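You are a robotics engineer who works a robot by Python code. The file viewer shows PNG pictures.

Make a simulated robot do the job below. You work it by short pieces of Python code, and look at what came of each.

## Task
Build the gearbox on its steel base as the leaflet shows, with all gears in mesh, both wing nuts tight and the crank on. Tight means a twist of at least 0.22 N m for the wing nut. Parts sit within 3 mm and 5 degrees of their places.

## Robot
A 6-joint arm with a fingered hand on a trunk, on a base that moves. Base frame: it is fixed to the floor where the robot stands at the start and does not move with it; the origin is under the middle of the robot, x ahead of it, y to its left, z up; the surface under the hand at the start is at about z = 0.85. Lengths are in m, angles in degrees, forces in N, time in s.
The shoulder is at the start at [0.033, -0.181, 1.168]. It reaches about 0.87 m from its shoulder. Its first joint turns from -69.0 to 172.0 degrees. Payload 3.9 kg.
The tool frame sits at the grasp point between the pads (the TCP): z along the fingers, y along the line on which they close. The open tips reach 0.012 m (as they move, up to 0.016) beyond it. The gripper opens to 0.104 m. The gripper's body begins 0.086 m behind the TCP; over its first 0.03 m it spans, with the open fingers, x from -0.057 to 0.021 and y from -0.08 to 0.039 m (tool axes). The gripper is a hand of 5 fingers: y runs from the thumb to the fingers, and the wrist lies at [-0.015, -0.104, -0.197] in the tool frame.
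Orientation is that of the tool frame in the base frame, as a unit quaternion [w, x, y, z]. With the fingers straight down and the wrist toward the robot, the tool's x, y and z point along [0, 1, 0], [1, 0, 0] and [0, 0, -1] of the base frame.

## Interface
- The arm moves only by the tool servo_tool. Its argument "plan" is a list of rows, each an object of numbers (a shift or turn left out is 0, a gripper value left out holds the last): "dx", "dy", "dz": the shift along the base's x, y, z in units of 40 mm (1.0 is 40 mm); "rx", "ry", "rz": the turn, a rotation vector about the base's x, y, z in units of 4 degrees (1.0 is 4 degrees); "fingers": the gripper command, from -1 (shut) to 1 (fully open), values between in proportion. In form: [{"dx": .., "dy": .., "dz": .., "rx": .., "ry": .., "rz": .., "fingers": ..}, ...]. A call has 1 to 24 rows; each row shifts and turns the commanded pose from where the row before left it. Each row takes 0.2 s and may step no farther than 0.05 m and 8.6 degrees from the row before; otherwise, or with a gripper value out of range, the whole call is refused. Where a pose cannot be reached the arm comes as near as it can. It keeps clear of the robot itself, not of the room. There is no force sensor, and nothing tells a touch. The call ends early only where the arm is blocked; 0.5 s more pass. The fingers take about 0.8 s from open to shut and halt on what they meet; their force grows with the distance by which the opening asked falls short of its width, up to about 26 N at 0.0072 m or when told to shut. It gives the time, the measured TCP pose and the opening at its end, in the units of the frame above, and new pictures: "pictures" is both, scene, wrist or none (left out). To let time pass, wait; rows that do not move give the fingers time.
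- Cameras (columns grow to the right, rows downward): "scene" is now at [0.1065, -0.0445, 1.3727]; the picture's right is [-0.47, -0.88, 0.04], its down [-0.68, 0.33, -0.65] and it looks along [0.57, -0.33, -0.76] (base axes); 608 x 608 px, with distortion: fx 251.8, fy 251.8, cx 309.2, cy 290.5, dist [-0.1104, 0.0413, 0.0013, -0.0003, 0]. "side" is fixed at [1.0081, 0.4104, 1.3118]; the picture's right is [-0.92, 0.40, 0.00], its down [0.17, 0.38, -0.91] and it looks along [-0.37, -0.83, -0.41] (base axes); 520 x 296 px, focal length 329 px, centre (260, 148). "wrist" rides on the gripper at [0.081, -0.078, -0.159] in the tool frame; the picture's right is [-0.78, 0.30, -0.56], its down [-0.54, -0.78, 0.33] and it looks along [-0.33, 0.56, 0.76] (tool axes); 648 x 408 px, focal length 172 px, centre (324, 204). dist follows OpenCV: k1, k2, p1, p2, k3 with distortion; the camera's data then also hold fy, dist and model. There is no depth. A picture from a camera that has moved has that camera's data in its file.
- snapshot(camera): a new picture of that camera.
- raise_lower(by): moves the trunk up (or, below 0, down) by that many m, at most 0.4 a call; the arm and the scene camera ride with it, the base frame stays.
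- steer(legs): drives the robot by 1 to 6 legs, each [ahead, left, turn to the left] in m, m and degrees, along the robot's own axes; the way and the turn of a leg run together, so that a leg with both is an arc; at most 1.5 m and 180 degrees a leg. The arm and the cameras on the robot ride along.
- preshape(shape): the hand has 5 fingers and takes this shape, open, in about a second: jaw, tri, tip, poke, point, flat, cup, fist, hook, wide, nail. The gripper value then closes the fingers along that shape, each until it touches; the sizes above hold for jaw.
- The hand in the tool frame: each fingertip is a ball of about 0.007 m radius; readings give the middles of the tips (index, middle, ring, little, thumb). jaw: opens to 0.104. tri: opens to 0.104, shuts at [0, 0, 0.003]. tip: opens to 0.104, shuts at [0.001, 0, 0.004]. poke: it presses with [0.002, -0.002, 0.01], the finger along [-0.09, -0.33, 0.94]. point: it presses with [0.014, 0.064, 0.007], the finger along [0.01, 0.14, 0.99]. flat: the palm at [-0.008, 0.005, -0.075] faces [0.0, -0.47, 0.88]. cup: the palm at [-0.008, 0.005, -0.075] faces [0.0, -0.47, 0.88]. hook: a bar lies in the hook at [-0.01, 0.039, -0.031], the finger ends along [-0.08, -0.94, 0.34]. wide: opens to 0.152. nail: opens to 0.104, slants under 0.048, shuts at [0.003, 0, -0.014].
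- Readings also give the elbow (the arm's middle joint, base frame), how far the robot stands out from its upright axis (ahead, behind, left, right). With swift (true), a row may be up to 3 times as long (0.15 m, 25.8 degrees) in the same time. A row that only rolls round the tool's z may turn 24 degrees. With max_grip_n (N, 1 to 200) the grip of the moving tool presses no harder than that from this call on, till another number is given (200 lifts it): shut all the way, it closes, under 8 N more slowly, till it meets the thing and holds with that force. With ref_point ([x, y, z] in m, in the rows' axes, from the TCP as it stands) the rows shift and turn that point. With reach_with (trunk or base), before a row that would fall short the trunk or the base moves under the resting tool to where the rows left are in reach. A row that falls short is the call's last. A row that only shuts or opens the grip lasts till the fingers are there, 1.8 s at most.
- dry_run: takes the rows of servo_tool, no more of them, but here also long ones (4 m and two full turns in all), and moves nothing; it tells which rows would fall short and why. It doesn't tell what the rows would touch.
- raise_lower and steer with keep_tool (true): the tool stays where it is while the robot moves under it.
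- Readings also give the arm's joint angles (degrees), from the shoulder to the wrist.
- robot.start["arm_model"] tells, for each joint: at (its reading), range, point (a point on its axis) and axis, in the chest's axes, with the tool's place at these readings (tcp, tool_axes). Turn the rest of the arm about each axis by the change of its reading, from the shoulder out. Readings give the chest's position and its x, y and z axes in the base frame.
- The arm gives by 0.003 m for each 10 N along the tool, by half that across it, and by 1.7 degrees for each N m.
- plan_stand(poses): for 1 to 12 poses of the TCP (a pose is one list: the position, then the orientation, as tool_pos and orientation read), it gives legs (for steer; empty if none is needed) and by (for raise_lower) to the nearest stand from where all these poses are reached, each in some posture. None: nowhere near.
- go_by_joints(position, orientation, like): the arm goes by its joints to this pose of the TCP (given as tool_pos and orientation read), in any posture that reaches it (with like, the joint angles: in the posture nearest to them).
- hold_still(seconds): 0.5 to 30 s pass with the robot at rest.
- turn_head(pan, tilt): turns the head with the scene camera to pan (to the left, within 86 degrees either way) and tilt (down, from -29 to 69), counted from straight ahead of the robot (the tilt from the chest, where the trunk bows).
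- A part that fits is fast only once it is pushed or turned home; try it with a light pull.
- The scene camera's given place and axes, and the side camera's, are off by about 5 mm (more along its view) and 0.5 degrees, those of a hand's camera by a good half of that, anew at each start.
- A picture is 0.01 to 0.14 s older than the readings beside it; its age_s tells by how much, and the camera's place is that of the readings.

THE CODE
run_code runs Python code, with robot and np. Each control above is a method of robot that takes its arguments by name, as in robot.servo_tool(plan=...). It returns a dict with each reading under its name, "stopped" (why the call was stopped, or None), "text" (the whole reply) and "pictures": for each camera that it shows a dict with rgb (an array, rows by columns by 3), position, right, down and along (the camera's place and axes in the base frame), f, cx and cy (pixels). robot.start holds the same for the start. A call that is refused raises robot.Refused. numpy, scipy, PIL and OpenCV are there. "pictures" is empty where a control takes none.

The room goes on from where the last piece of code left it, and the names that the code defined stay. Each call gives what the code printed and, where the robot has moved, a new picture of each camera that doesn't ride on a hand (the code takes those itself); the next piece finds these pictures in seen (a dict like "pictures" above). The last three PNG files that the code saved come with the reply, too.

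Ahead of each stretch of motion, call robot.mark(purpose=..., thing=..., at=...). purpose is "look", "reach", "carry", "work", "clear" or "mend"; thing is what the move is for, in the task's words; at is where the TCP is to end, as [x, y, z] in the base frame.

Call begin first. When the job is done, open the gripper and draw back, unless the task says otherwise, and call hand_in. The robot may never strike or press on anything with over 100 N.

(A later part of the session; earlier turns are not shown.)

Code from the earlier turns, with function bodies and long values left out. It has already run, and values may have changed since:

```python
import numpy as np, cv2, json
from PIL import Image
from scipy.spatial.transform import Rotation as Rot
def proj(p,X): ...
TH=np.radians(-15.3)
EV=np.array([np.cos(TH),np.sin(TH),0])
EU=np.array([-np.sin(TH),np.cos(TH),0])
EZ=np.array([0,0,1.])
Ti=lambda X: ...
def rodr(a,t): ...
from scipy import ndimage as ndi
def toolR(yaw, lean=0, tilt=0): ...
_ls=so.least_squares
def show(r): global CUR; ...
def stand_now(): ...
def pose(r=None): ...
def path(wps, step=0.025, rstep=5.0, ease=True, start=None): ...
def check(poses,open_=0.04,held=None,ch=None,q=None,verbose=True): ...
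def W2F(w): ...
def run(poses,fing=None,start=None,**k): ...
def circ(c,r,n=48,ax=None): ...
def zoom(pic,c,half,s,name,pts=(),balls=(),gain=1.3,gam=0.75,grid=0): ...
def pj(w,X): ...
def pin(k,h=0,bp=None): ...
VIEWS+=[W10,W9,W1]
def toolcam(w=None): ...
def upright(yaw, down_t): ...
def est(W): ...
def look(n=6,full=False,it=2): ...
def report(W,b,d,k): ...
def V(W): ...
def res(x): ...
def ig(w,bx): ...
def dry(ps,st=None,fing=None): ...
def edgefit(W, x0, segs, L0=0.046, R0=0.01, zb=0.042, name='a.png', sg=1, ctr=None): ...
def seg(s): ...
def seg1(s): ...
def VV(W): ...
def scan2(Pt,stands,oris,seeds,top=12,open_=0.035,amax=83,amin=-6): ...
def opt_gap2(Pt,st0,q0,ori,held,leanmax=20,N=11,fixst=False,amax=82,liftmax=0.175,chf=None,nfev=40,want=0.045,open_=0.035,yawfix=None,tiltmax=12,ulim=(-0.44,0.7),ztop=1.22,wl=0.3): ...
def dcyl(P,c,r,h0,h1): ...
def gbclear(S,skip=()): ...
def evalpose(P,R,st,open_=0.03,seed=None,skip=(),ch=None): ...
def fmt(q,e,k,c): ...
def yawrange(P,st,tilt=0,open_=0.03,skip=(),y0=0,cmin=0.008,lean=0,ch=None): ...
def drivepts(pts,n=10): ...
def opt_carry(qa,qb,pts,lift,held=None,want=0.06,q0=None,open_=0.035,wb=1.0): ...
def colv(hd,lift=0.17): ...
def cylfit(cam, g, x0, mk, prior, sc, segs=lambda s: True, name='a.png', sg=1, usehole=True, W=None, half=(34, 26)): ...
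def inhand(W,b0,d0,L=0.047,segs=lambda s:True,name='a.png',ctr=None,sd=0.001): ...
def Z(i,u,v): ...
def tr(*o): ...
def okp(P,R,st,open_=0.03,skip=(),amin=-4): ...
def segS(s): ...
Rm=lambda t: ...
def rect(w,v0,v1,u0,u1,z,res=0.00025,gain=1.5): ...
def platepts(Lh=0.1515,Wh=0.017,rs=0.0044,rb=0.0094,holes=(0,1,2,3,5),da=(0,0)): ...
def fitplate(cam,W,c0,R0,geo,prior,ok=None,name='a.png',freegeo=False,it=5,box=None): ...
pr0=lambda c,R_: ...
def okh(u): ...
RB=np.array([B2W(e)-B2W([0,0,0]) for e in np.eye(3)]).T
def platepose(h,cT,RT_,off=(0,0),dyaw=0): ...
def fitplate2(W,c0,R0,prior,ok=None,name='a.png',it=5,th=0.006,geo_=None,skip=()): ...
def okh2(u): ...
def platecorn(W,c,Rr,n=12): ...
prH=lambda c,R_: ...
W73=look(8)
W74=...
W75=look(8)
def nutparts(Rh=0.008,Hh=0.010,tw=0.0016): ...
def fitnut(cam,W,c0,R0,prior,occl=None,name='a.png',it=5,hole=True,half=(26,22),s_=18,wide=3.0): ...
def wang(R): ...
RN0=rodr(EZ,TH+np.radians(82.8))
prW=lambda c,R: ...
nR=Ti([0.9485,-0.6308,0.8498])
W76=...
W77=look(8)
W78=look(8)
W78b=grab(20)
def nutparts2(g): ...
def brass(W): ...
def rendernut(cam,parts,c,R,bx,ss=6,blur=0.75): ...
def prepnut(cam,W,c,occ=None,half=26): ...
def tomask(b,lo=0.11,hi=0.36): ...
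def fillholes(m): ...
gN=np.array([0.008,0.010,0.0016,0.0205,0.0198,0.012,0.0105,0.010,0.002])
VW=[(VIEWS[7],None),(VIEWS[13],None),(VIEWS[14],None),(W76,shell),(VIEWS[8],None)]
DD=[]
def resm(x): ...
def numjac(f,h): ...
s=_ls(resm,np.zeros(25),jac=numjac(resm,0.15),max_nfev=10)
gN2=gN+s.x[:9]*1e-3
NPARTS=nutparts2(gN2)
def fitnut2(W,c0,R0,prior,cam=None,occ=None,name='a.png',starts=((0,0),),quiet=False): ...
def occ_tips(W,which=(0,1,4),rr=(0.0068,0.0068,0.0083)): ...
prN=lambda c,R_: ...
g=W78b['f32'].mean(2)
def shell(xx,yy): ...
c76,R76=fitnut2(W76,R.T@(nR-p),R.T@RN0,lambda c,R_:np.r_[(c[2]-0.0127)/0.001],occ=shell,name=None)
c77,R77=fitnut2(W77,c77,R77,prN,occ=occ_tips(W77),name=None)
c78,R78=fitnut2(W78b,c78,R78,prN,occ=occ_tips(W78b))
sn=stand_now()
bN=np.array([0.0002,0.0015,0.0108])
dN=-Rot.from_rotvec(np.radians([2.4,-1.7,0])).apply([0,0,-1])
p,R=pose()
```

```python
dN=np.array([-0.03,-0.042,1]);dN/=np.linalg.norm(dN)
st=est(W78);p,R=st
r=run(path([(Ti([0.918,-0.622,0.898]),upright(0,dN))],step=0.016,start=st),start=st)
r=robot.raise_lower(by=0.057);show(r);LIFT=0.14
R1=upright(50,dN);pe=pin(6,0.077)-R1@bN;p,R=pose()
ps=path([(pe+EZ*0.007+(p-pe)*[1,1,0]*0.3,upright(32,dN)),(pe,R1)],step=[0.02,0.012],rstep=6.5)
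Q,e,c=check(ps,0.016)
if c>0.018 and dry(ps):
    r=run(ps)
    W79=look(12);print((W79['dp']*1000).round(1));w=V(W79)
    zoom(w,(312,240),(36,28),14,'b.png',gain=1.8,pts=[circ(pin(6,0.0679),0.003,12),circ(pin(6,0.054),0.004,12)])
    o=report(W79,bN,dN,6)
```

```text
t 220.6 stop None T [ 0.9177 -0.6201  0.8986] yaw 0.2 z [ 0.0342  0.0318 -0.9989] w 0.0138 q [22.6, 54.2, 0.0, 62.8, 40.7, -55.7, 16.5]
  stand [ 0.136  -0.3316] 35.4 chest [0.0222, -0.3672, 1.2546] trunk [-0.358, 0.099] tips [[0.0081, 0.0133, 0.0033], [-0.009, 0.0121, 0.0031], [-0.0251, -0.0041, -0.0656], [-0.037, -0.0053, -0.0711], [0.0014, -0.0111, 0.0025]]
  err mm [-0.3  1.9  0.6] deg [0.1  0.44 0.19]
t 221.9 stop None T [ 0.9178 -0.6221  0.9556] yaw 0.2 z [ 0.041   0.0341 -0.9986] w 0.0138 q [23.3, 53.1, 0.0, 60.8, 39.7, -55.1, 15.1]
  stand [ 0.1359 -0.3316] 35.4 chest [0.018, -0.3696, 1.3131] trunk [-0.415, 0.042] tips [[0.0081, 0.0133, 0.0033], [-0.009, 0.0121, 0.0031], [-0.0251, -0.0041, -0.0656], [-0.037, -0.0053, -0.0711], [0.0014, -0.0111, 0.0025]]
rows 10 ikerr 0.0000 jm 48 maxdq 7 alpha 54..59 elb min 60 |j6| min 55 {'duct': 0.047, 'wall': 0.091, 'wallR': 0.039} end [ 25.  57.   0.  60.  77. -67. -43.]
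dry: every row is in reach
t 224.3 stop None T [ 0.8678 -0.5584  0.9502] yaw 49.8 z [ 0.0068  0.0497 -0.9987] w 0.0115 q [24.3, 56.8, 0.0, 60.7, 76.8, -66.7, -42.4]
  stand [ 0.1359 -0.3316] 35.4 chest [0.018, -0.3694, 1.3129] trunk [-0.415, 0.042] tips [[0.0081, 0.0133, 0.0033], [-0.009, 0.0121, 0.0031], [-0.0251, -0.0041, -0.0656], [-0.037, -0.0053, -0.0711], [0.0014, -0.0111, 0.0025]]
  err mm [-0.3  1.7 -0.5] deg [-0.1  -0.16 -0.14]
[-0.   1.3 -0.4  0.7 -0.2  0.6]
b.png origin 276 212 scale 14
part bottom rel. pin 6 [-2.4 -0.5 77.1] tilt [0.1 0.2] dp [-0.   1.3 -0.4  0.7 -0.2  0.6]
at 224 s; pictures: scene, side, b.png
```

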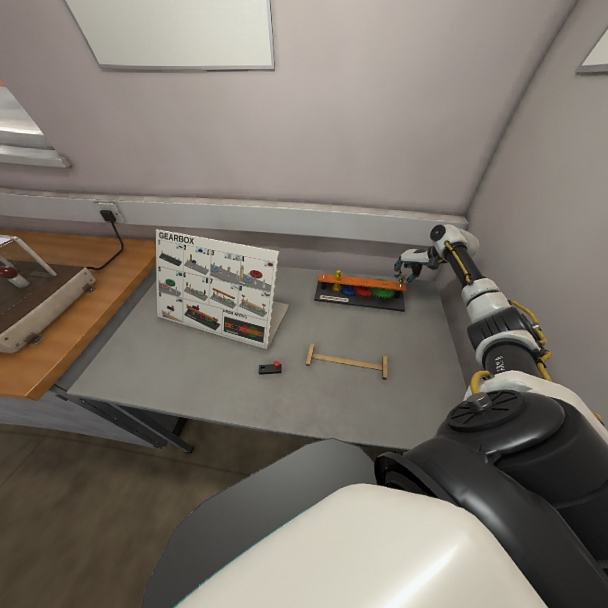

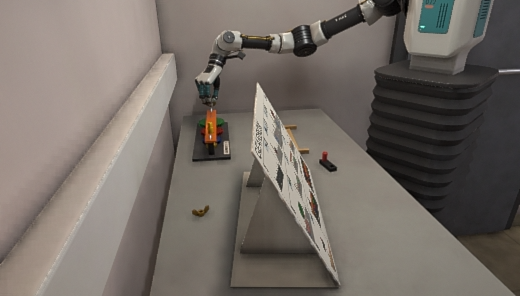

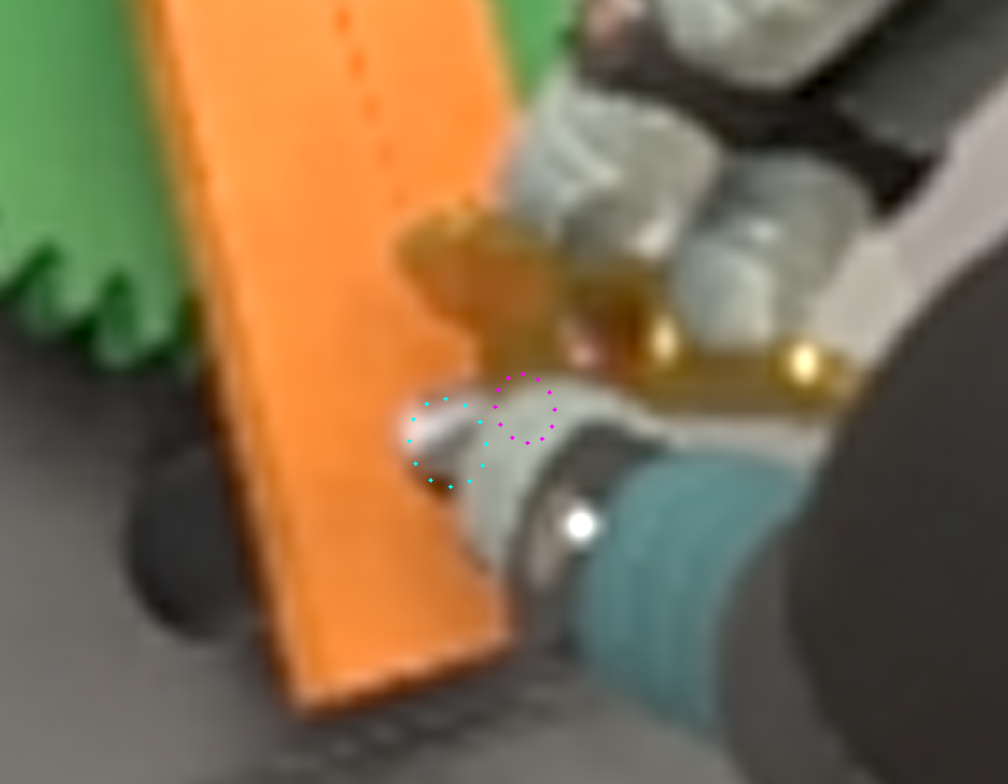

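```python
def drawnut(W,c,R,cam=None,half=(26,22),S_=14,extra=(),gain=1.8):
    cam=cam or toolcam(W);cc=pj(cam,c+R[:,2]*0.01)[0];z=zoom(W,cc,half,S_,None,gain=gain,gam=0.9);o=(int(cc[0]-half[0]),int(cc[1]-half[1]));f=lambda uv:(int(((uv[0]+.5-o[0])*S_-.5)*16),int(((uv[1]+.5-o[1])*S_-.5)*16))
    for P in NPARTS:
        u=pj(cam,c+P@R.T);cv2.polylines(z,[np.array([f(q) for q in cv2.convexHull(u.astype(np.float32))[:,0]])],True,(255,0,255),1,cv2.LINE_AA,4)
    for P in extra:
        for uv in pj(V(W),P):cv2.circle(z,f(uv),24,(0,255,255),-1,cv2.LINE_AA,4)
    return z
Image.fromarray(np.hstack([drawnut(W78b,c78,R78),drawnut(W79,c78,R78)])).save('a.png')
tl=[]
for W_,k in ((W74,6),(W75,6),(W73,1)):
    w=V(W_);tl.append(zoom(w,proj(w,pin(k,0.061)),(11,11),22,None,gain=1.5,pts=[circ(pin(k,0.0679),0.003,12),circ(pin(k,0.054),0.0044,12)]))
Image.fromarray(np.hstack(tl)).save('b.png')
```

```text
at 224 s; pictures: a.png, b.png
```

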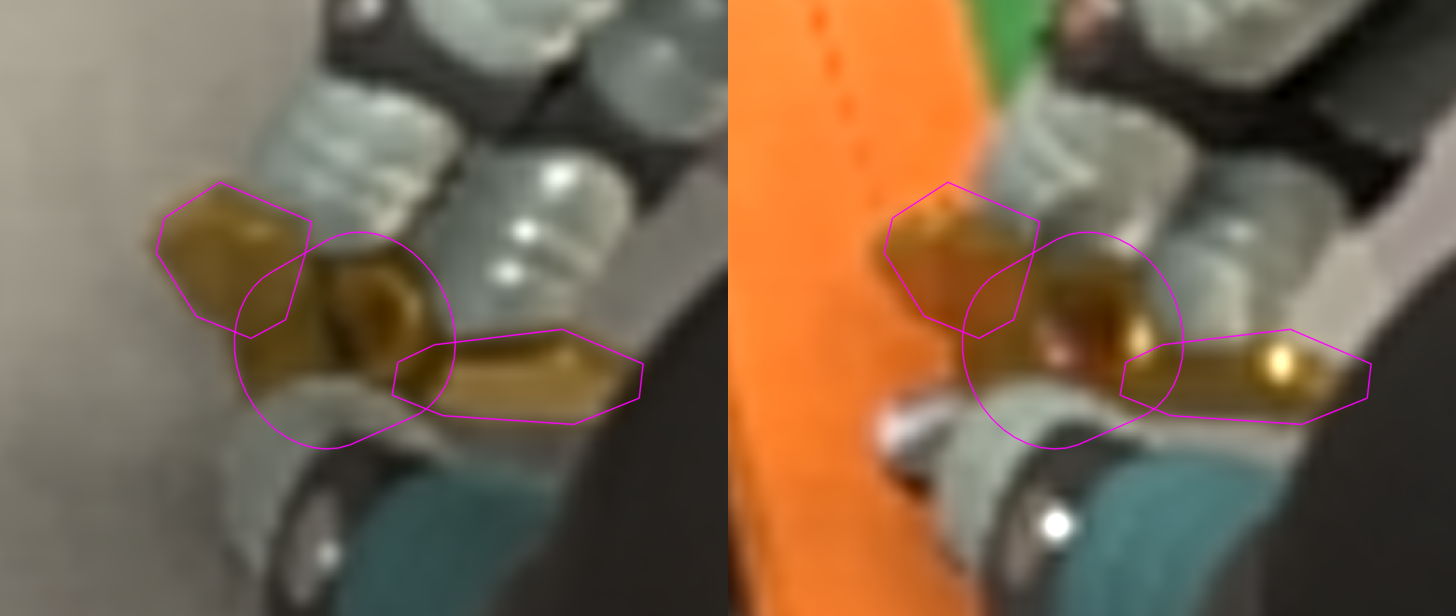

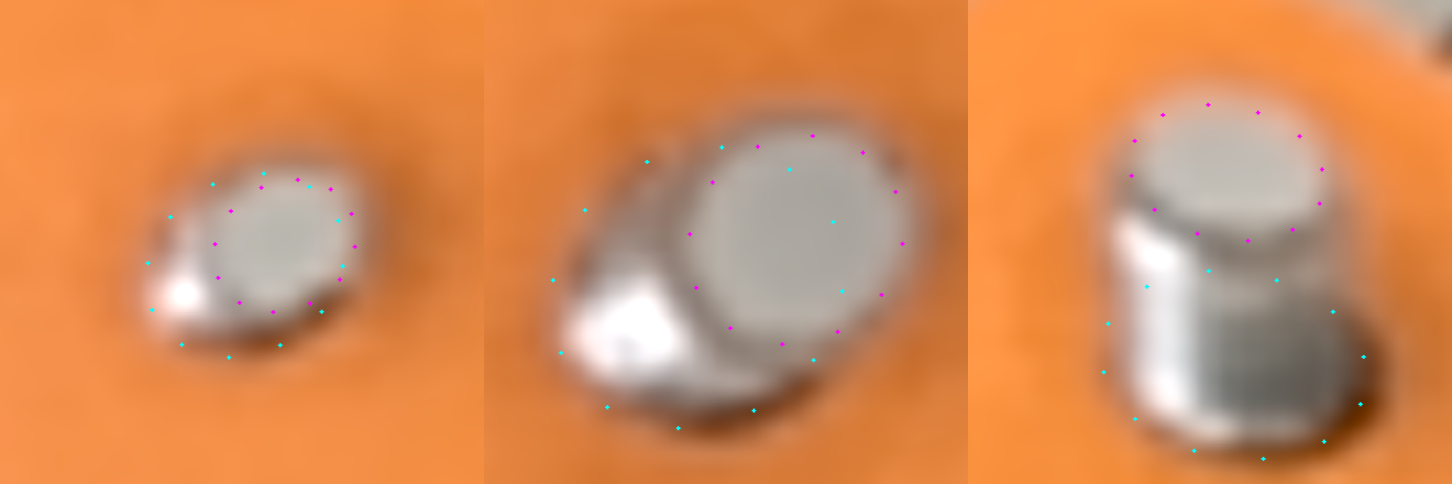

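```python
print(np.round(W79['f32'][232,298:322:2]).astype(int).tolist(), W79['tips'])
brass0=brass
def brass(W):
    F=W['f32'].astype(float);b=(F[...,0]-F[...,2])/(F[...,0]+F[...,2]+8)
    Ro=W.get('Rorange')
    if Ro is None:return b
    k=np.clip((Ro[1]-F[...,0])/(Ro[1]-Ro[0]),0,1);org=(F[...,1]/(F[...,0]+1)<0.66)
    return np.where(org,np.minimum(b,0.11+0.25*k),b)
W79['Rorange']=(105,160)
c79,R79=fitnut2(W79,c78,R78,prN,occ=occ_tips(W79),starts=((0,0),(-8,0),(0,8)))
b=fillholes(tomask(brass(W79)[214:258,292:348]));Image.fromarray(cv2.resize((b*255).astype(np.uint8),None,fx=12,fy=12,interpolation=cv2.INTER_CUBIC)).save('b.png')
```

```text
[[143, 68, 23], [139, 65, 22], [136, 64, 21], [127, 63, 24], [91, 40, 8], [83, 40, 11], [73, 34, 8], [72, 35, 8], [67, 38, 11], [47, 32, 9], [40, 27, 7], [42, 27, 6]] [[ 0.0081  0.0133  0.0033]
 [-0.009   0.0121  0.0031]
 [-0.0251 -0.0041 -0.0656]
 [-0.037  -0.0053 -0.0711]
 [ 0.0014 -0.0111  0.0025]]
nut [ 7.1 -4.   5.3] up [-3.6  6.7] wing -12.4 cost [np.float64(2005.6), np.float64(2004.7), np.float64(2005.1)] sd [0.4 0.4 0.9] [0.9 1.  0.4]
at 224 s; pictures: a.png, b.png
```

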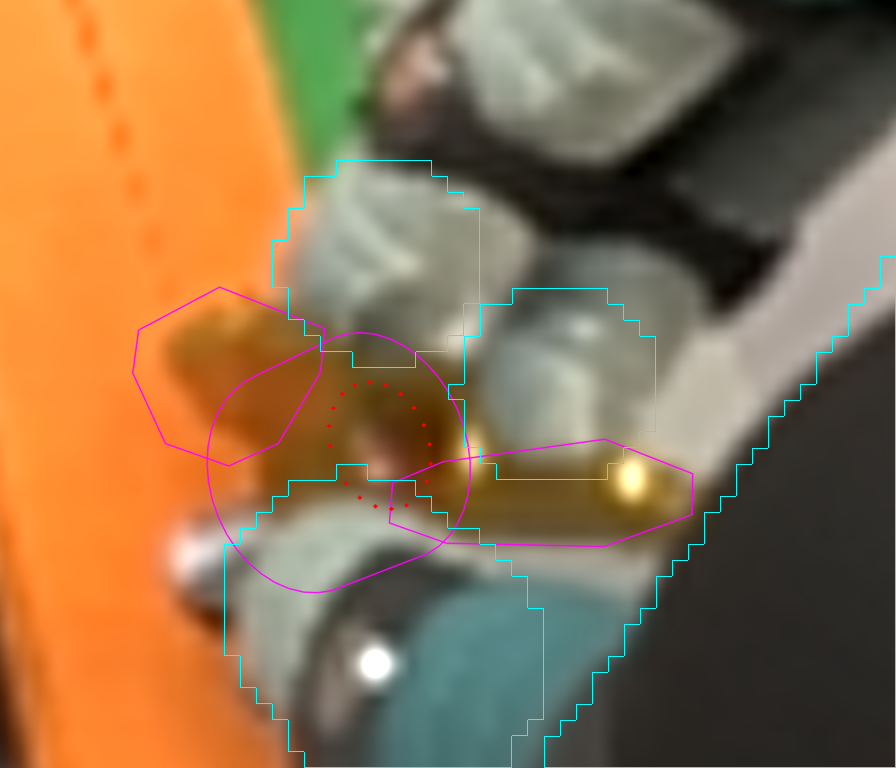

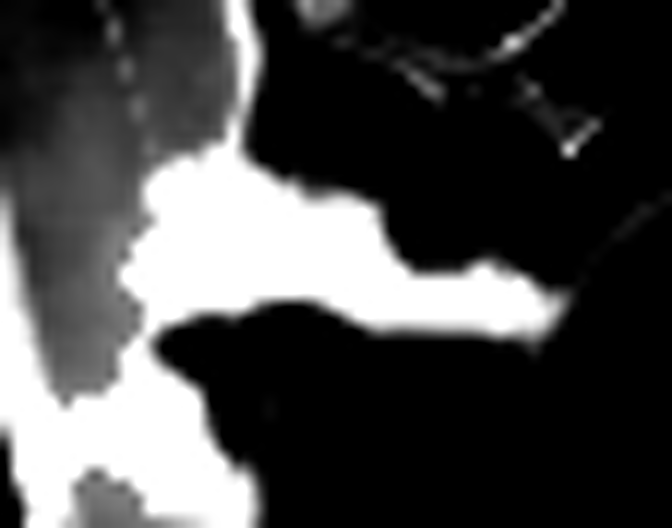

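```python
W79['Rorange']=(92,131)
def occ_roi(W,c,R,extra=None,d=4):
    f0=occ_tips(W);tc=toolcam(W)
    def f(xx,yy):
        bx=np.array([xx.min(),yy.min(),xx.max()+1,yy.max()+1]);m=rendernut(tc,NPARTS,c,R,bx)>0.3
        o=(f0(xx,yy)>0)|~ndi.binary_dilation(m,iterations=d)
        if extra is not None:o|=extra(xx,yy)
        return o*1.0
    return f
us=proj(V(W79),pin(6,0.056))
c79,R79=fitnut2(W79,c78,R78,prN,occ=occ_roi(W79,c78,R78,lambda xx,yy:np.hypot(xx-us[0],yy-us[1])<5.5),starts=((0,0),(-8,0),(0,8)))
```

```text
nut [ 3.1  0.4 10.1] up [-4.7  1.4] wing -11.2 cost [np.float64(28.2), np.float64(28.3), np.float64(28.3)] sd [0.5 0.4 0.9] [1.  1.2 0.4]
at 224 s; pictures: a.png
```

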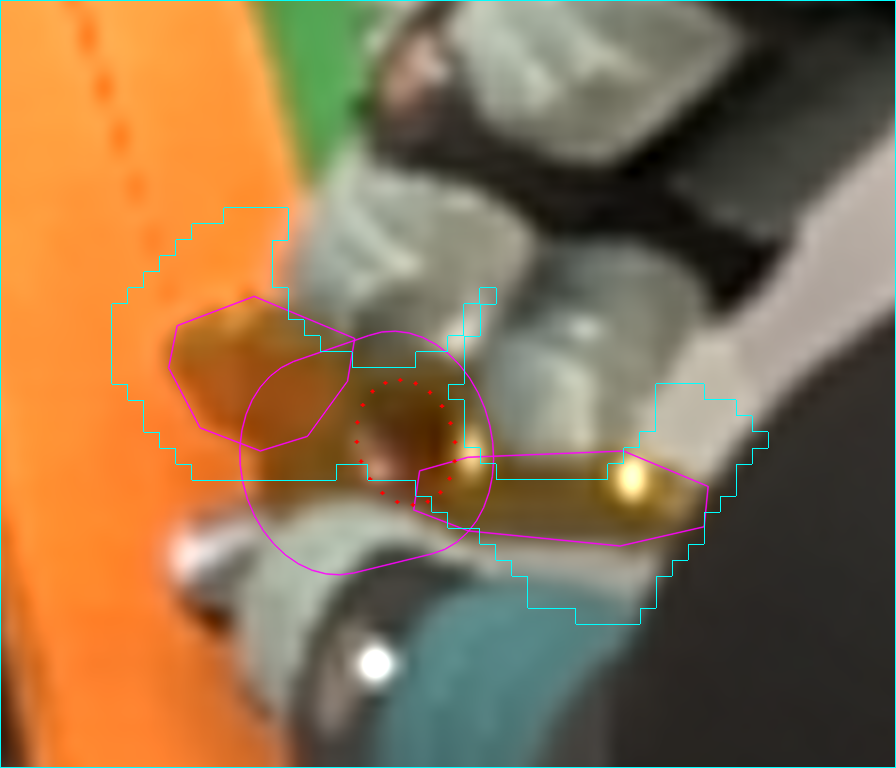

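```python
bN=np.array([0.0006,0.0016,0.0108]);dN=np.array([-0.015,0.015,1]);dN/=np.linalg.norm(dN)
st=est(W79);R1=upright(50,dN)
ps=[(pin(6,h)-R1@bN,R1) for h in (0.0745,0.072,0.070)]
r=run(ps,start=st)
W80=look(10);o=report(W80,bN,dN,6)
Image.fromarray(np.hstack([drawnut(W79,c78,R78),drawnut(W80,c78,R78,extra=[circ(pin(6,0.0679),0.003,12),circ(pin(6,0.054),0.004,12)])])).save('a.png')
```

```text
t 225.4 stop None T [ 0.8696 -0.5615  0.9456] yaw 50.0 z [-0.0247 -0.0007 -0.9997] w 0.0114 q [28.2, 54.4, 0.0, 57.7, 70.8, -70.1, -43.0]
  stand [ 0.1359 -0.3316] 35.4 chest [0.0179, -0.3696, 1.3129] trunk [-0.415, 0.042] tips [[0.0081, 0.0133, 0.0033], [-0.009, 0.0121, 0.0031], [-0.0251, -0.0041, -0.0656], [-0.037, -0.0053, -0.0711], [0.0014, -0.0111, 0.0025]]
  err mm [ 1.  -1.7  1.8] deg [0.06 0.21 0.02]
part bottom rel. pin 6 [ 1.2  0.4 71.8] tilt [-0.  -0.2] dp [ 0.1  0.7 -0.8 -0.5 -0.1  0.1]
at 225 s; pictures: scene, side, a.png
```

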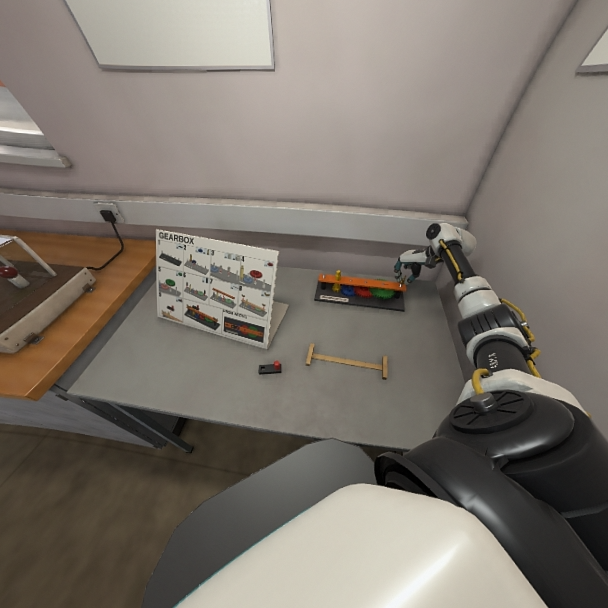

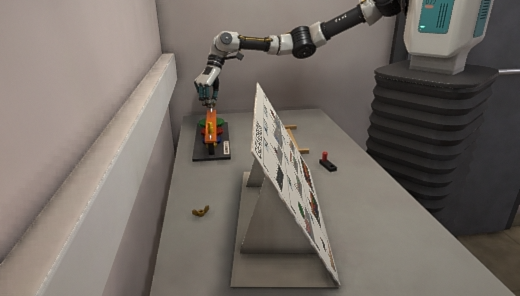

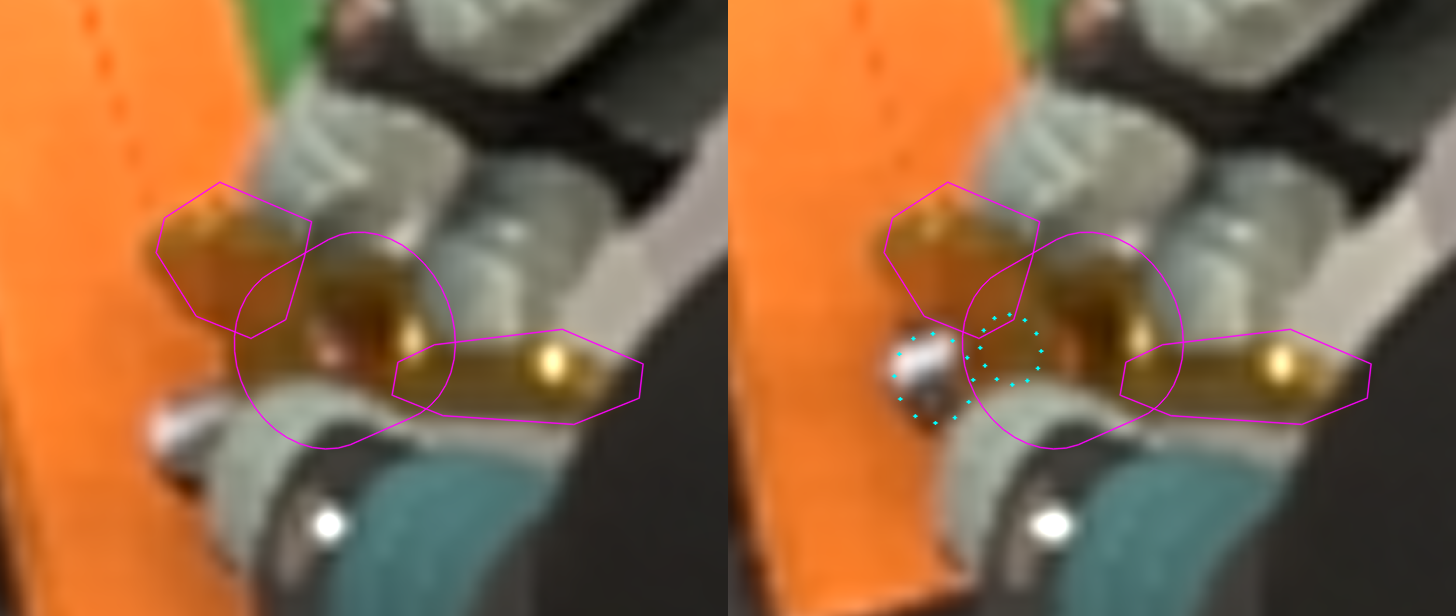

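```python
st=est(W80)
A=RB[:,0]
ps=[(pin(6,h)+A*0.0003-R1@bN,R1) for h in (0.0705,0.069,0.0675,0.066,0.0648)]
r=run(ps,start=st)
W81=look(10);o=report(W81,bN,dN,6)
Image.fromarray(np.hstack([drawnut(W80,c78,R78),drawnut(W81,c78,R78,extra=[circ(pin(6,0.0679),0.003,12),circ(pin(6,0.054),0.004,12)])])).save('a.png')
```

```text
t 226.8 stop None T [ 0.8682 -0.5611  0.9377] yaw 50.0 z [-0.0247 -0.0007 -0.9997] w 0.0114 q [28.4, 53.7, 0.0, 56.5, 70.4, -69.5, -44.0]
  stand [ 0.1359 -0.3316] 35.4 chest [0.018, -0.3694, 1.3129] trunk [-0.415, 0.042] tips [[0.0081, 0.0133, 0.0033], [-0.009, 0.0121, 0.0031], [-0.0251, -0.0041, -0.0656], [-0.037, -0.0053, -0.0711], [0.0014, -0.0111, 0.0025]]
  err mm [-0.4 -0.9 -0.9] deg [0.06 0.21 0.02]
part bottom rel. pin 6 [ 0.7  0.2 63.5] tilt [-0.1 -0.1] dp [ 0.5  1.  -0.1  0.9 -0.5  0. ]
at 227 s; pictures: scene, side, a.png
```

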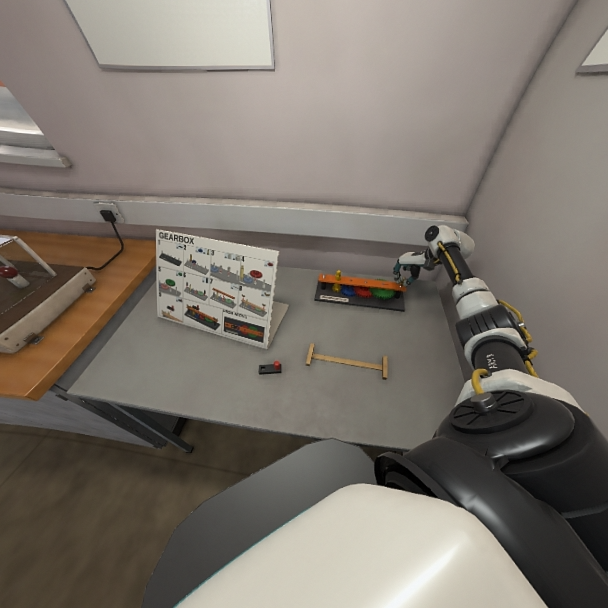

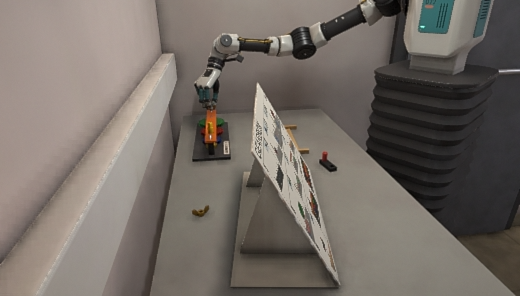

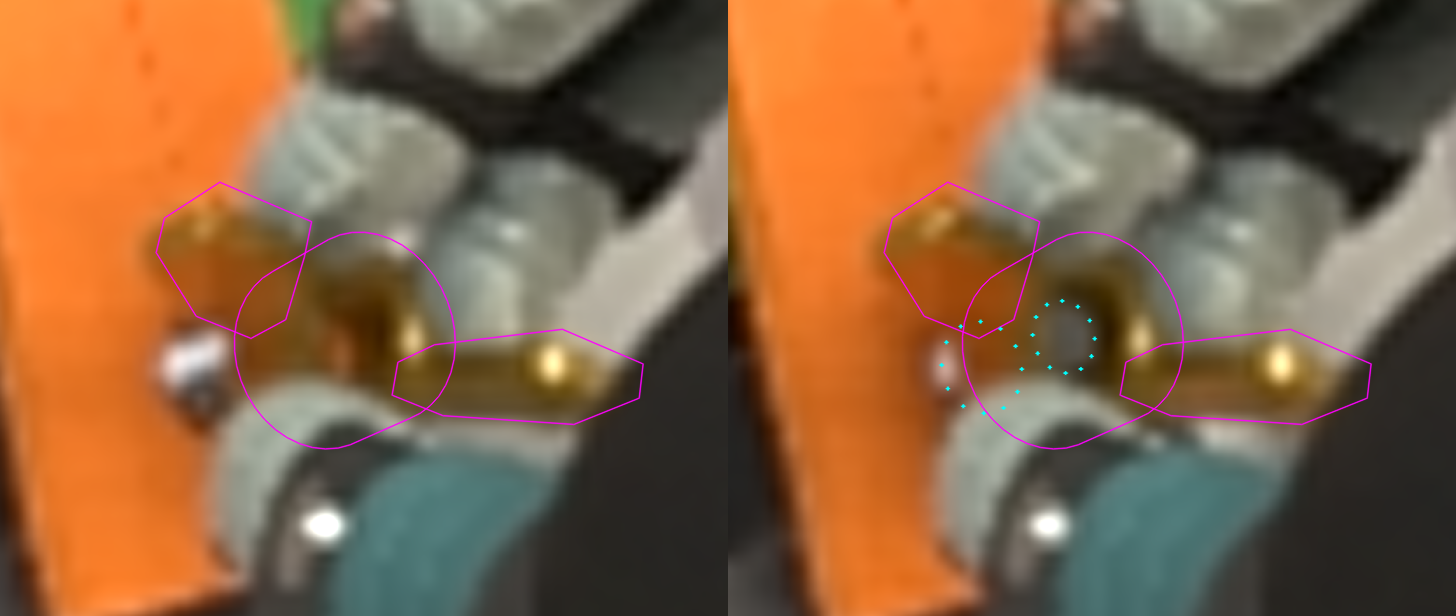

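```python
st=est(W81)
ps=[(pin(6,h)+A*0.0005-R1@bN,R1) for h in (0.0625,0.0615,0.0605)]
r=run(ps,start=st)
W82=look(10);o=report(W82,bN,dN,6)
Image.fromarray(np.hstack([drawnut(W81,c78,R78),drawnut(W82,c78,R78,extra=[circ(pin(6,0.0679),0.003,12),circ(pin(6,0.054),0.004,12)])])).save('a.png')
```

```text
t 228.7 stop None T [ 0.8685 -0.5611  0.935 ] yaw 50.0 z [-0.0247 -0.0007 -0.9997] w 0.0113 q [27.6, 53.7, 0.0, 57.2, 70.7, -69.0, -43.6]
  stand [ 0.136  -0.3316] 35.4 chest [0.017, -0.3696, 1.3141] trunk [-0.415, 0.042] tips [[0.0081, 0.0133, 0.0033], [-0.0091, 0.0131, 0.0044], [-0.0251, -0.0041, -0.0656], [-0.037, -0.0053, -0.0711], [-0.0001, -0.0098, 0.0018]]
  err mm [-0.1 -0.7  0.7] deg [0.06 0.21 0.02]
part bottom rel. pin 6 [ 0.5 -0.8 61. ] tilt [-0.1 -0.2] dp [-0.   0.6 -0.1  0.7 -0.3  0.2]
at 229 s; pictures: scene, side, a.png
```

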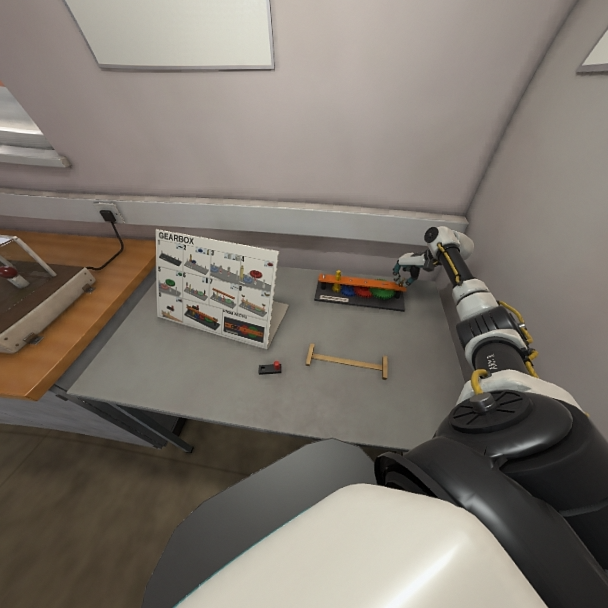

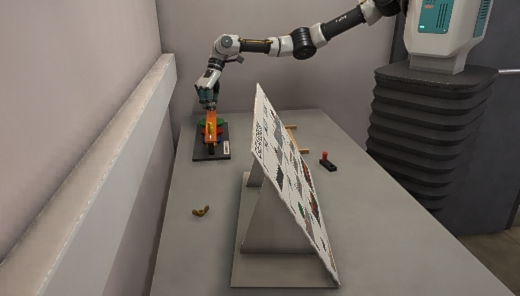

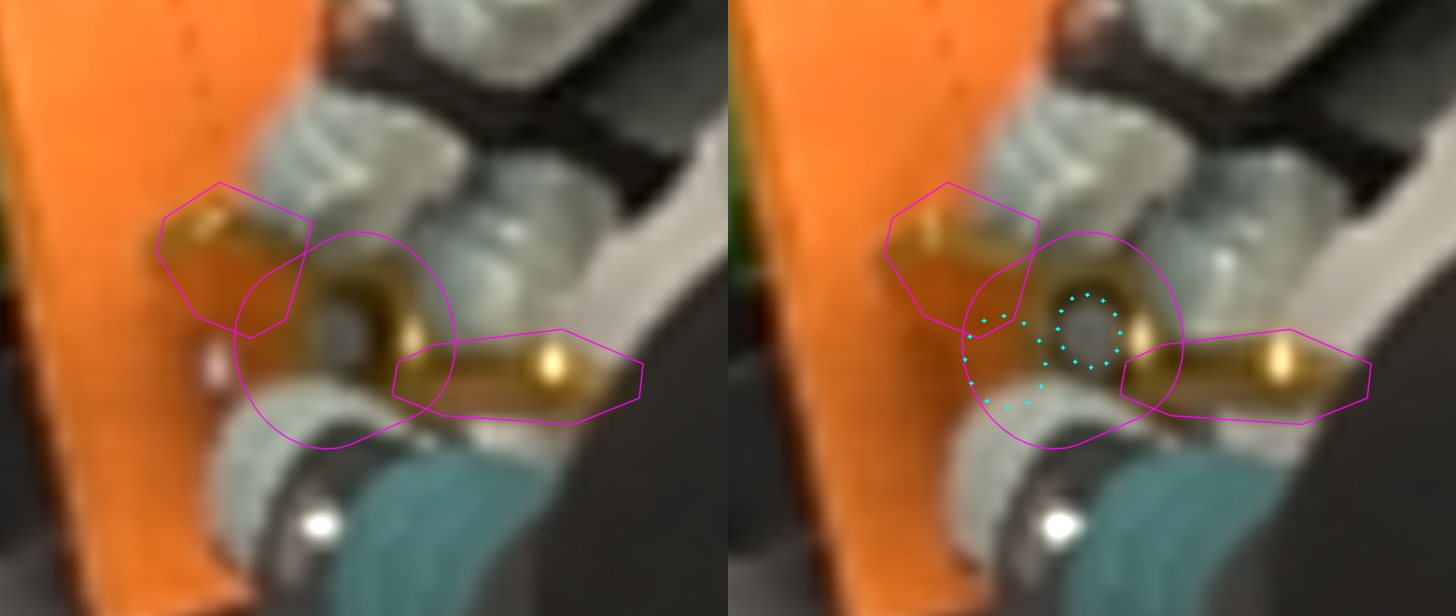

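```python
st=est(W82)
ps=[(pin(6,h)+A*0.0004-R1@bN,R1) for h in (0.060,0.059,0.058)]
r=run(ps,start=st)
W83=look(10);o=report(W83,bN,dN,6)
Image.fromarray(np.hstack([drawnut(W82,c78,R78),drawnut(W83,c78,R78,extra=[circ(pin(6,0.0679),0.003,12),circ(pin(6,0.054),0.004,12)])])).save('a.png')
```

```text
t 229.6 stop None T [ 0.8692 -0.5611  0.9334] yaw 50.0 z [-0.0119 -0.0076 -0.9999] w 0.0134 q [27.3, 53.6, 0.0, 57.5, 70.2, -68.4, -43.6]
  stand [ 0.1359 -0.3316] 35.4 chest [0.0166, -0.3695, 1.3138] trunk [-0.415, 0.042] tips [[0.0083, 0.012, 0.0041], [-0.0095, 0.0119, 0.0024], [-0.0251, -0.0041, -0.0656], [-0.037, -0.0053, -0.0711], [0.0007, -0.0105, 0.0021]]
  err mm [ 0.5 -0.8  1.6] deg [-0.33 -0.53  0.02]
part bottom rel. pin 6 [-0.3 -0.2 59.7] tilt [0.3 0.5] dp [-0.4  1.4 -0.4  0.9 -0.1  0.5]
at 230 s; pictures: scene, side, a.png
```

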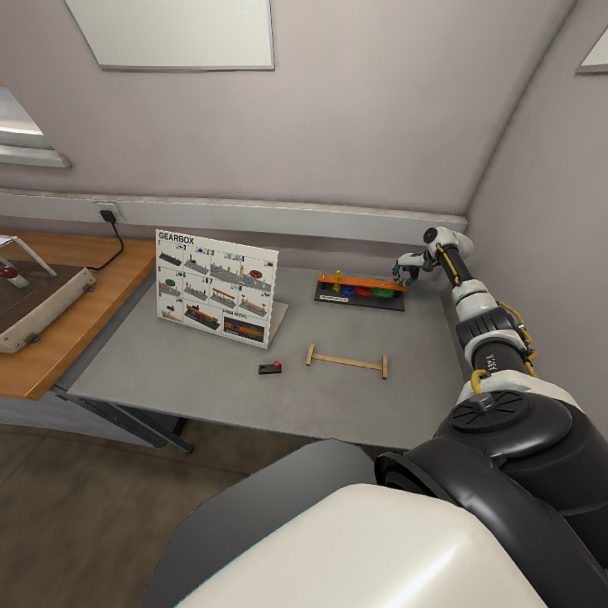

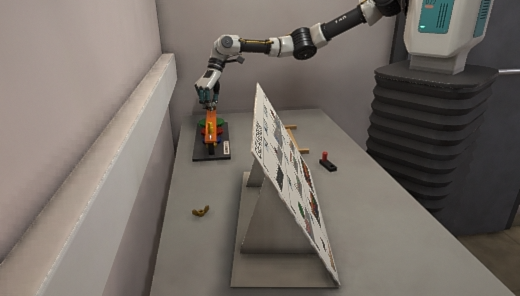

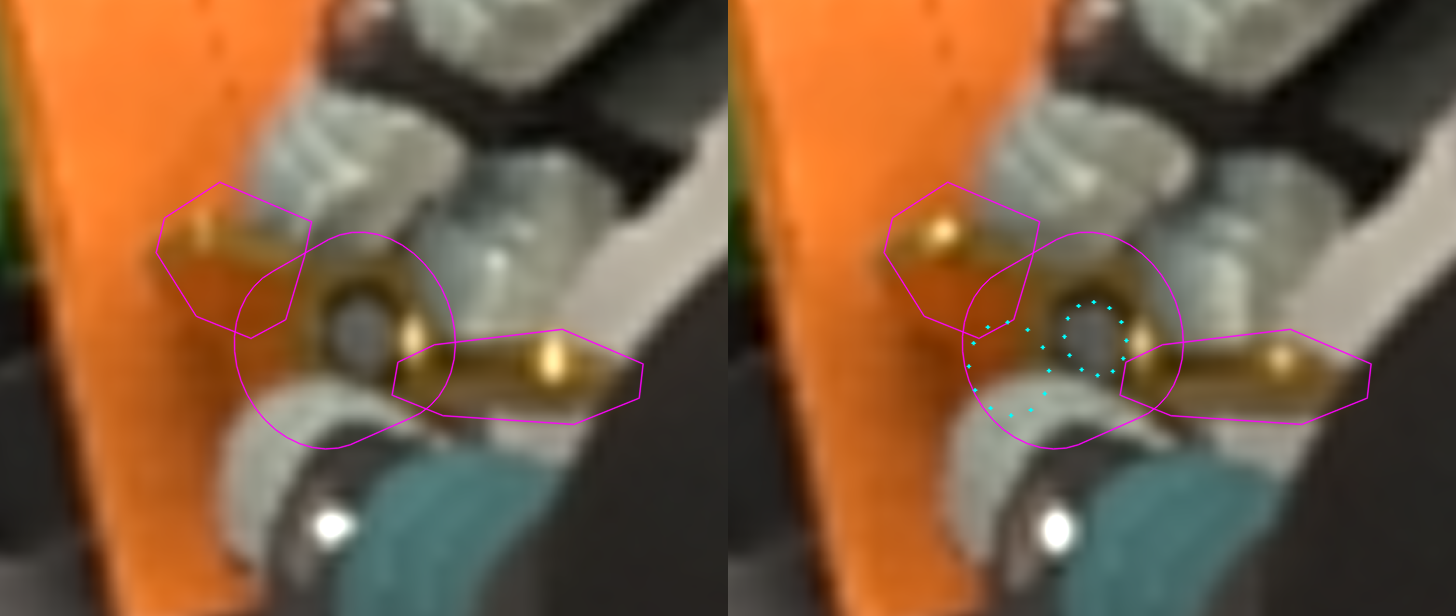

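```python
def turnpath(st,k,deg,dz=0,step=6.5,axis=None):
    p,R=st;c=pin(k) if axis is None else axis;n=int(np.ceil(abs(deg)/step))+1;w=np.ones(n);w[0]=w[-1]=0.5;s=np.cumsum(w)/w.sum();o=[]
    for t in s:
        Z_=rodr(EZ,np.radians(deg*t));o.append((c+Z_@(p-c)+EZ*dz*t,Z_@R))
    return o
st=est(W83);ps=turnpath(st,6,-132,dz=-0.0002)
Q,e,c=check(ps,0.016)
robot.mark(purpose='work',thing='right wing nut',at=[float(x) for x in ps[-1][0]])
if c>0.018 and dry(ps,st):
    r=run(ps,start=st)
    W84=look(10);o=report(W84,bN,dN,6)
    Image.fromarray(np.hstack([drawnut(W83,c78,R78),drawnut(W84,c78,R78,extra=[circ(pin(6,0.0679),0.003,12),circ(pin(6,0.054),0.004,12)])])).save('a.png')
```

```text
rows 22 ikerr 0.0000 jm 22 maxdq 10 alpha 29..55 elb min 40 |j6| min 57 {'duct': 0.041, 'wall': 0.087, 'wallR': 0.043} end [ 46.  29.   0.  40. -16. -93.  95.]
dry: every row is in reach
t 234.4 stop None T [ 0.8697 -0.557   0.9324] yaw -82.1 z [ 0.0046  0.0173 -0.9998] w 0.0126 q [45.8, 29.1, 0.0, 39.6, -16.1, -92.1, 95.6]
  stand [ 0.136  -0.3316] 35.4 chest [0.0178, -0.3661, 1.313] trunk [-0.415, 0.042] tips [[0.0083, 0.012, 0.0041], [-0.0095, 0.0119, 0.0024], [-0.0251, -0.0041, -0.0656], [-0.037, -0.0053, -0.0711], [0.0023, -0.0097, 0.0019]]
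  err mm [ 1.2  0.  -0.9] deg [ 0.21 -0.1  -0.2 ]
part bottom rel. pin 6 [-0.1  0.4 59.6] tilt [-0.1 -0.5] dp [-1.2  0.2  1.   0.8  0.7  1.2]
at 234 s; pictures: scene, side, a.png
```

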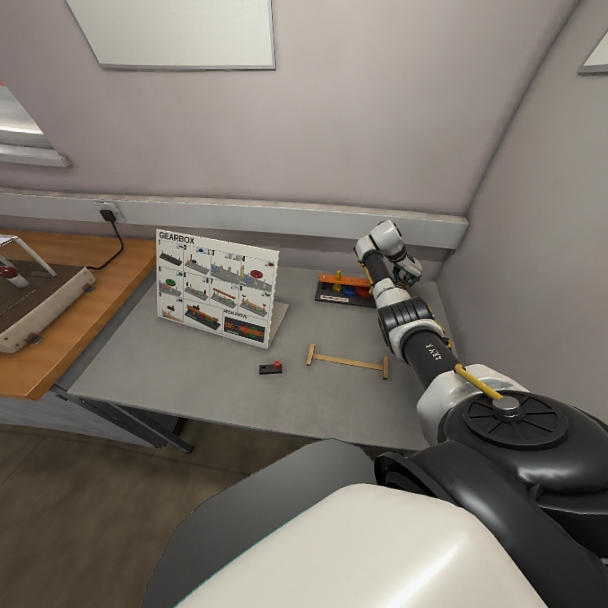

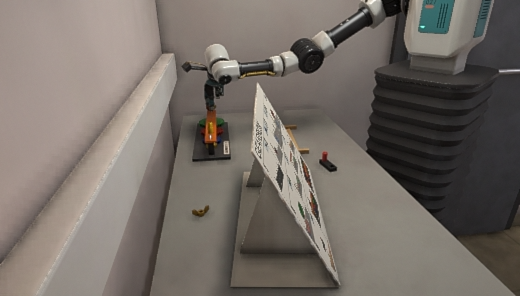

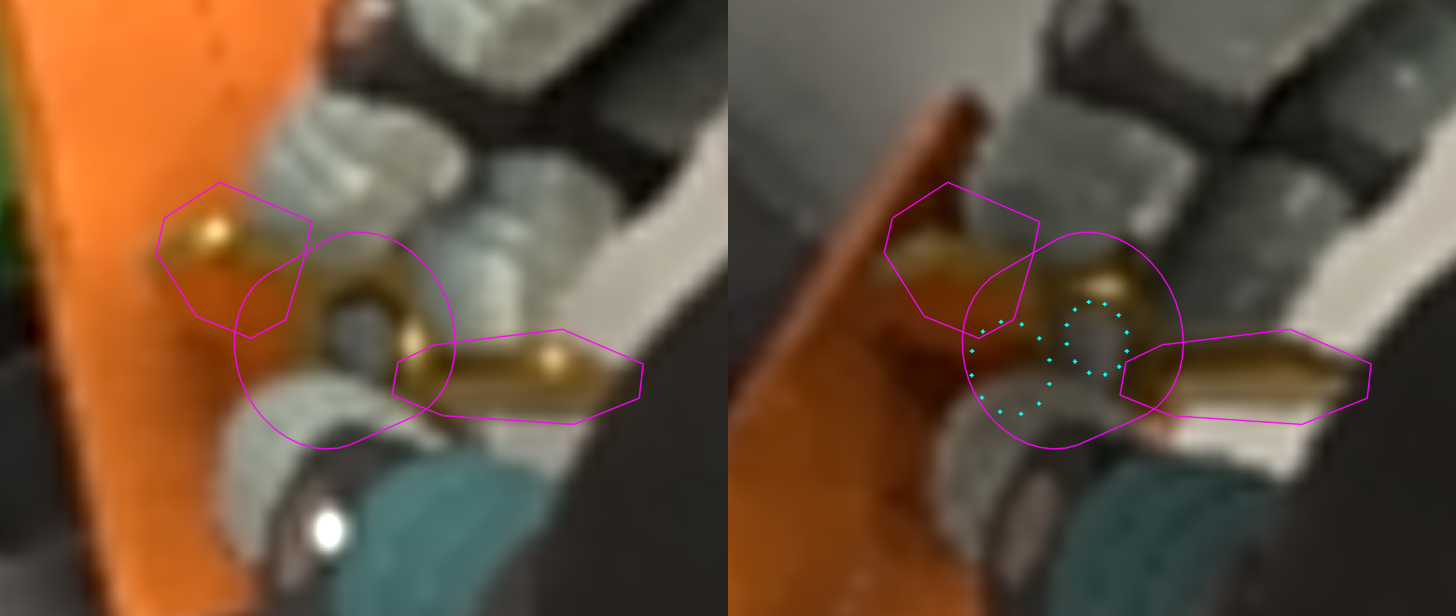

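```python
st=est(W84);p,R=st
r=run([(p+EZ*0.002,R),(p+EZ*0.0045,R)],start=st)
W85=look(10);o=report(W85,bN,dN,6)
Image.fromarray(np.hstack([drawnut(W84,c78,R78,gain=2.6),drawnut(W85,c78,R78,gain=2.6,extra=[circ(pin(6,0.0679),0.003,12),circ(pin(6,0.054),0.004,12)])])).save('a.png')
```

```text
t 235.0 stop None T [ 0.8692 -0.5564  0.9345] yaw -82.3 z [ 0.0003  0.0184 -0.9998] w 0.0125 q [45.8, 29.2, 0.0, 40.1, -15.9, -92.7, 95.4]
  stand [ 0.136  -0.3316] 35.4 chest [0.0183, -0.3674, 1.3133] trunk [-0.415, 0.042] tips [[0.0083, 0.012, 0.0041], [-0.0095, 0.0119, 0.0024], [-0.0251, -0.0041, -0.0656], [-0.037, -0.0053, -0.0711], [0.0023, -0.0097, 0.0019]]
  err mm [ 0.7  0.5 -3.5] deg [ 0.02  0.18 -0.25]
part bottom rel. pin 6 [-0.5  0.8 61.2] tilt [-0.  -0.7] dp [-0.2 -0.   0.4  0.2  0.1  0.4]
at 235 s; pictures: scene, side, a.png
```

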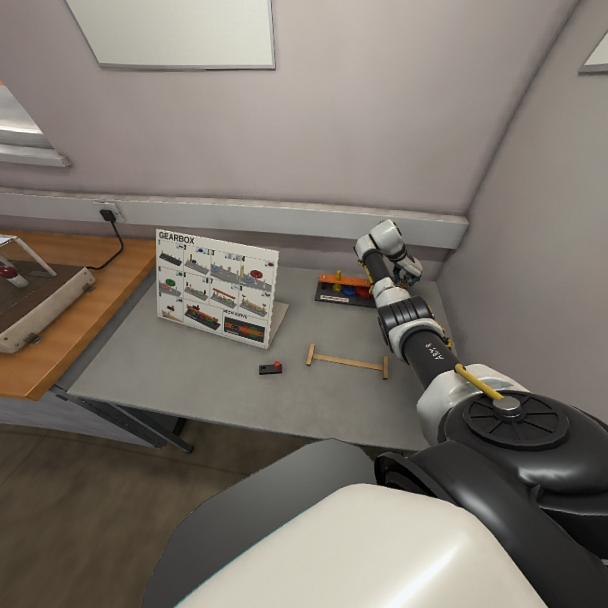

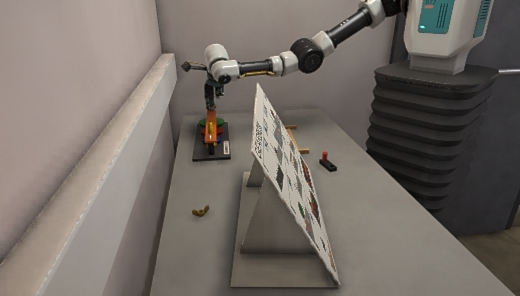

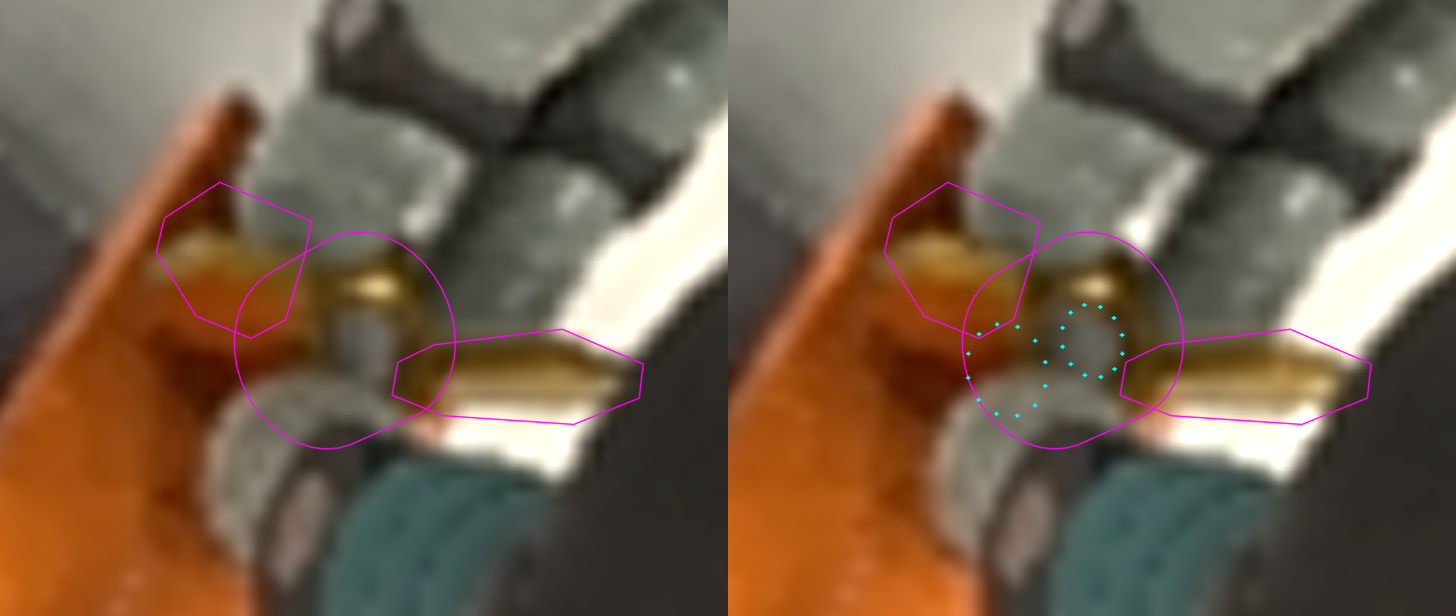

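```python
def edir(a): return np.cos(np.radians(a))*EV+np.sin(np.radians(a))*EU
THB=np.array([0,-0.030,0.003])
def spinpath(k,a0,a1,h0,h1,y0,y1,rho=0.0192,step=26,thb=None,ease=(True,True)):
    n=max(2,int(np.ceil(abs(a1-a0)/step))+1);w=np.ones(n);w[0]=0.6;w[-1]=0.5;s=np.cumsum(w)/w.sum();o=[]
    for t in s:
        R=toolR(y0+(y1-y0)*t);o.append((pin(k,h0+(h1-h0)*t)+edir(a0+(a1-a0)*t)*rho-R@(THB if thb is None else thb),R))
    return o
st=est(W85);p,R=st
a0=92;y1=-25;a1=y1-45-720+0
lead=[(p-EZ*0.001,R),(p+R[:,1]*0.005+EZ*0.001,R),(pin(6,0.0715)+edir(a0)*0.020-toolR(-82)@THB,toolR(-82))]
a1=y1-45-360*2+0;print('thumb travel',a0-a1)
ps=lead+spinpath(6,a0,a1,0.0715,0.0705,-82,y1)
Q,e,c=check(ps,0.046)
if c>0.015 and e<0.001 and dry(ps,st):
    r=run(ps,fing=W2F(0.046),start=st)
    W86=look(10);print((W86['dp']*1000).round(1));w=V(W86)
    zoom(w,proj(w,pin(6,0.068)),(36,30),14,'a.png',gain=2,pts=[circ(pin(6,0.0679),0.003,12),circ(pin(6,0.054),0.008,24)])
```

```text
thumb travel 882
rows 38 ikerr 0.0000 jm 22 maxdq 7 alpha 29..43 elb min 27 |j6| min 68 {'duct': 0.023, 'wall': 0.069} end [ 26.  43.   0.  63.  12. -68.  46.]
dry: every row is in reach
t 243.8 stop None T [ 0.9023 -0.5897  0.9415] yaw -25.0 z [-0.0013  0.0015 -1.    ] w 0.0435 q [26.6, 42.9, 0.0, 62.7, 11.9, -68.2, 46.2]
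  stand [ 0.136  -0.3317] 35.4 chest [0.0175, -0.368, 1.3134] trunk [-0.415, 0.042] tips [[0.0083, 0.0299, 0.0044], [-0.0089, 0.0298, 0.0041], [-0.0246, -0.0072, -0.0561], [-0.0369, -0.0078, -0.0625], [-0.0023, -0.027, 0.0024]]
  err mm [-0.4 -0.7  5. ] deg [ 0.09  0.07 -0.01]
[-0.4 -0.7 -0.3 -0.9  0.2  0.2]
a.png origin 253 239 scale 14
at 244 s; pictures: scene, side, a.png
```

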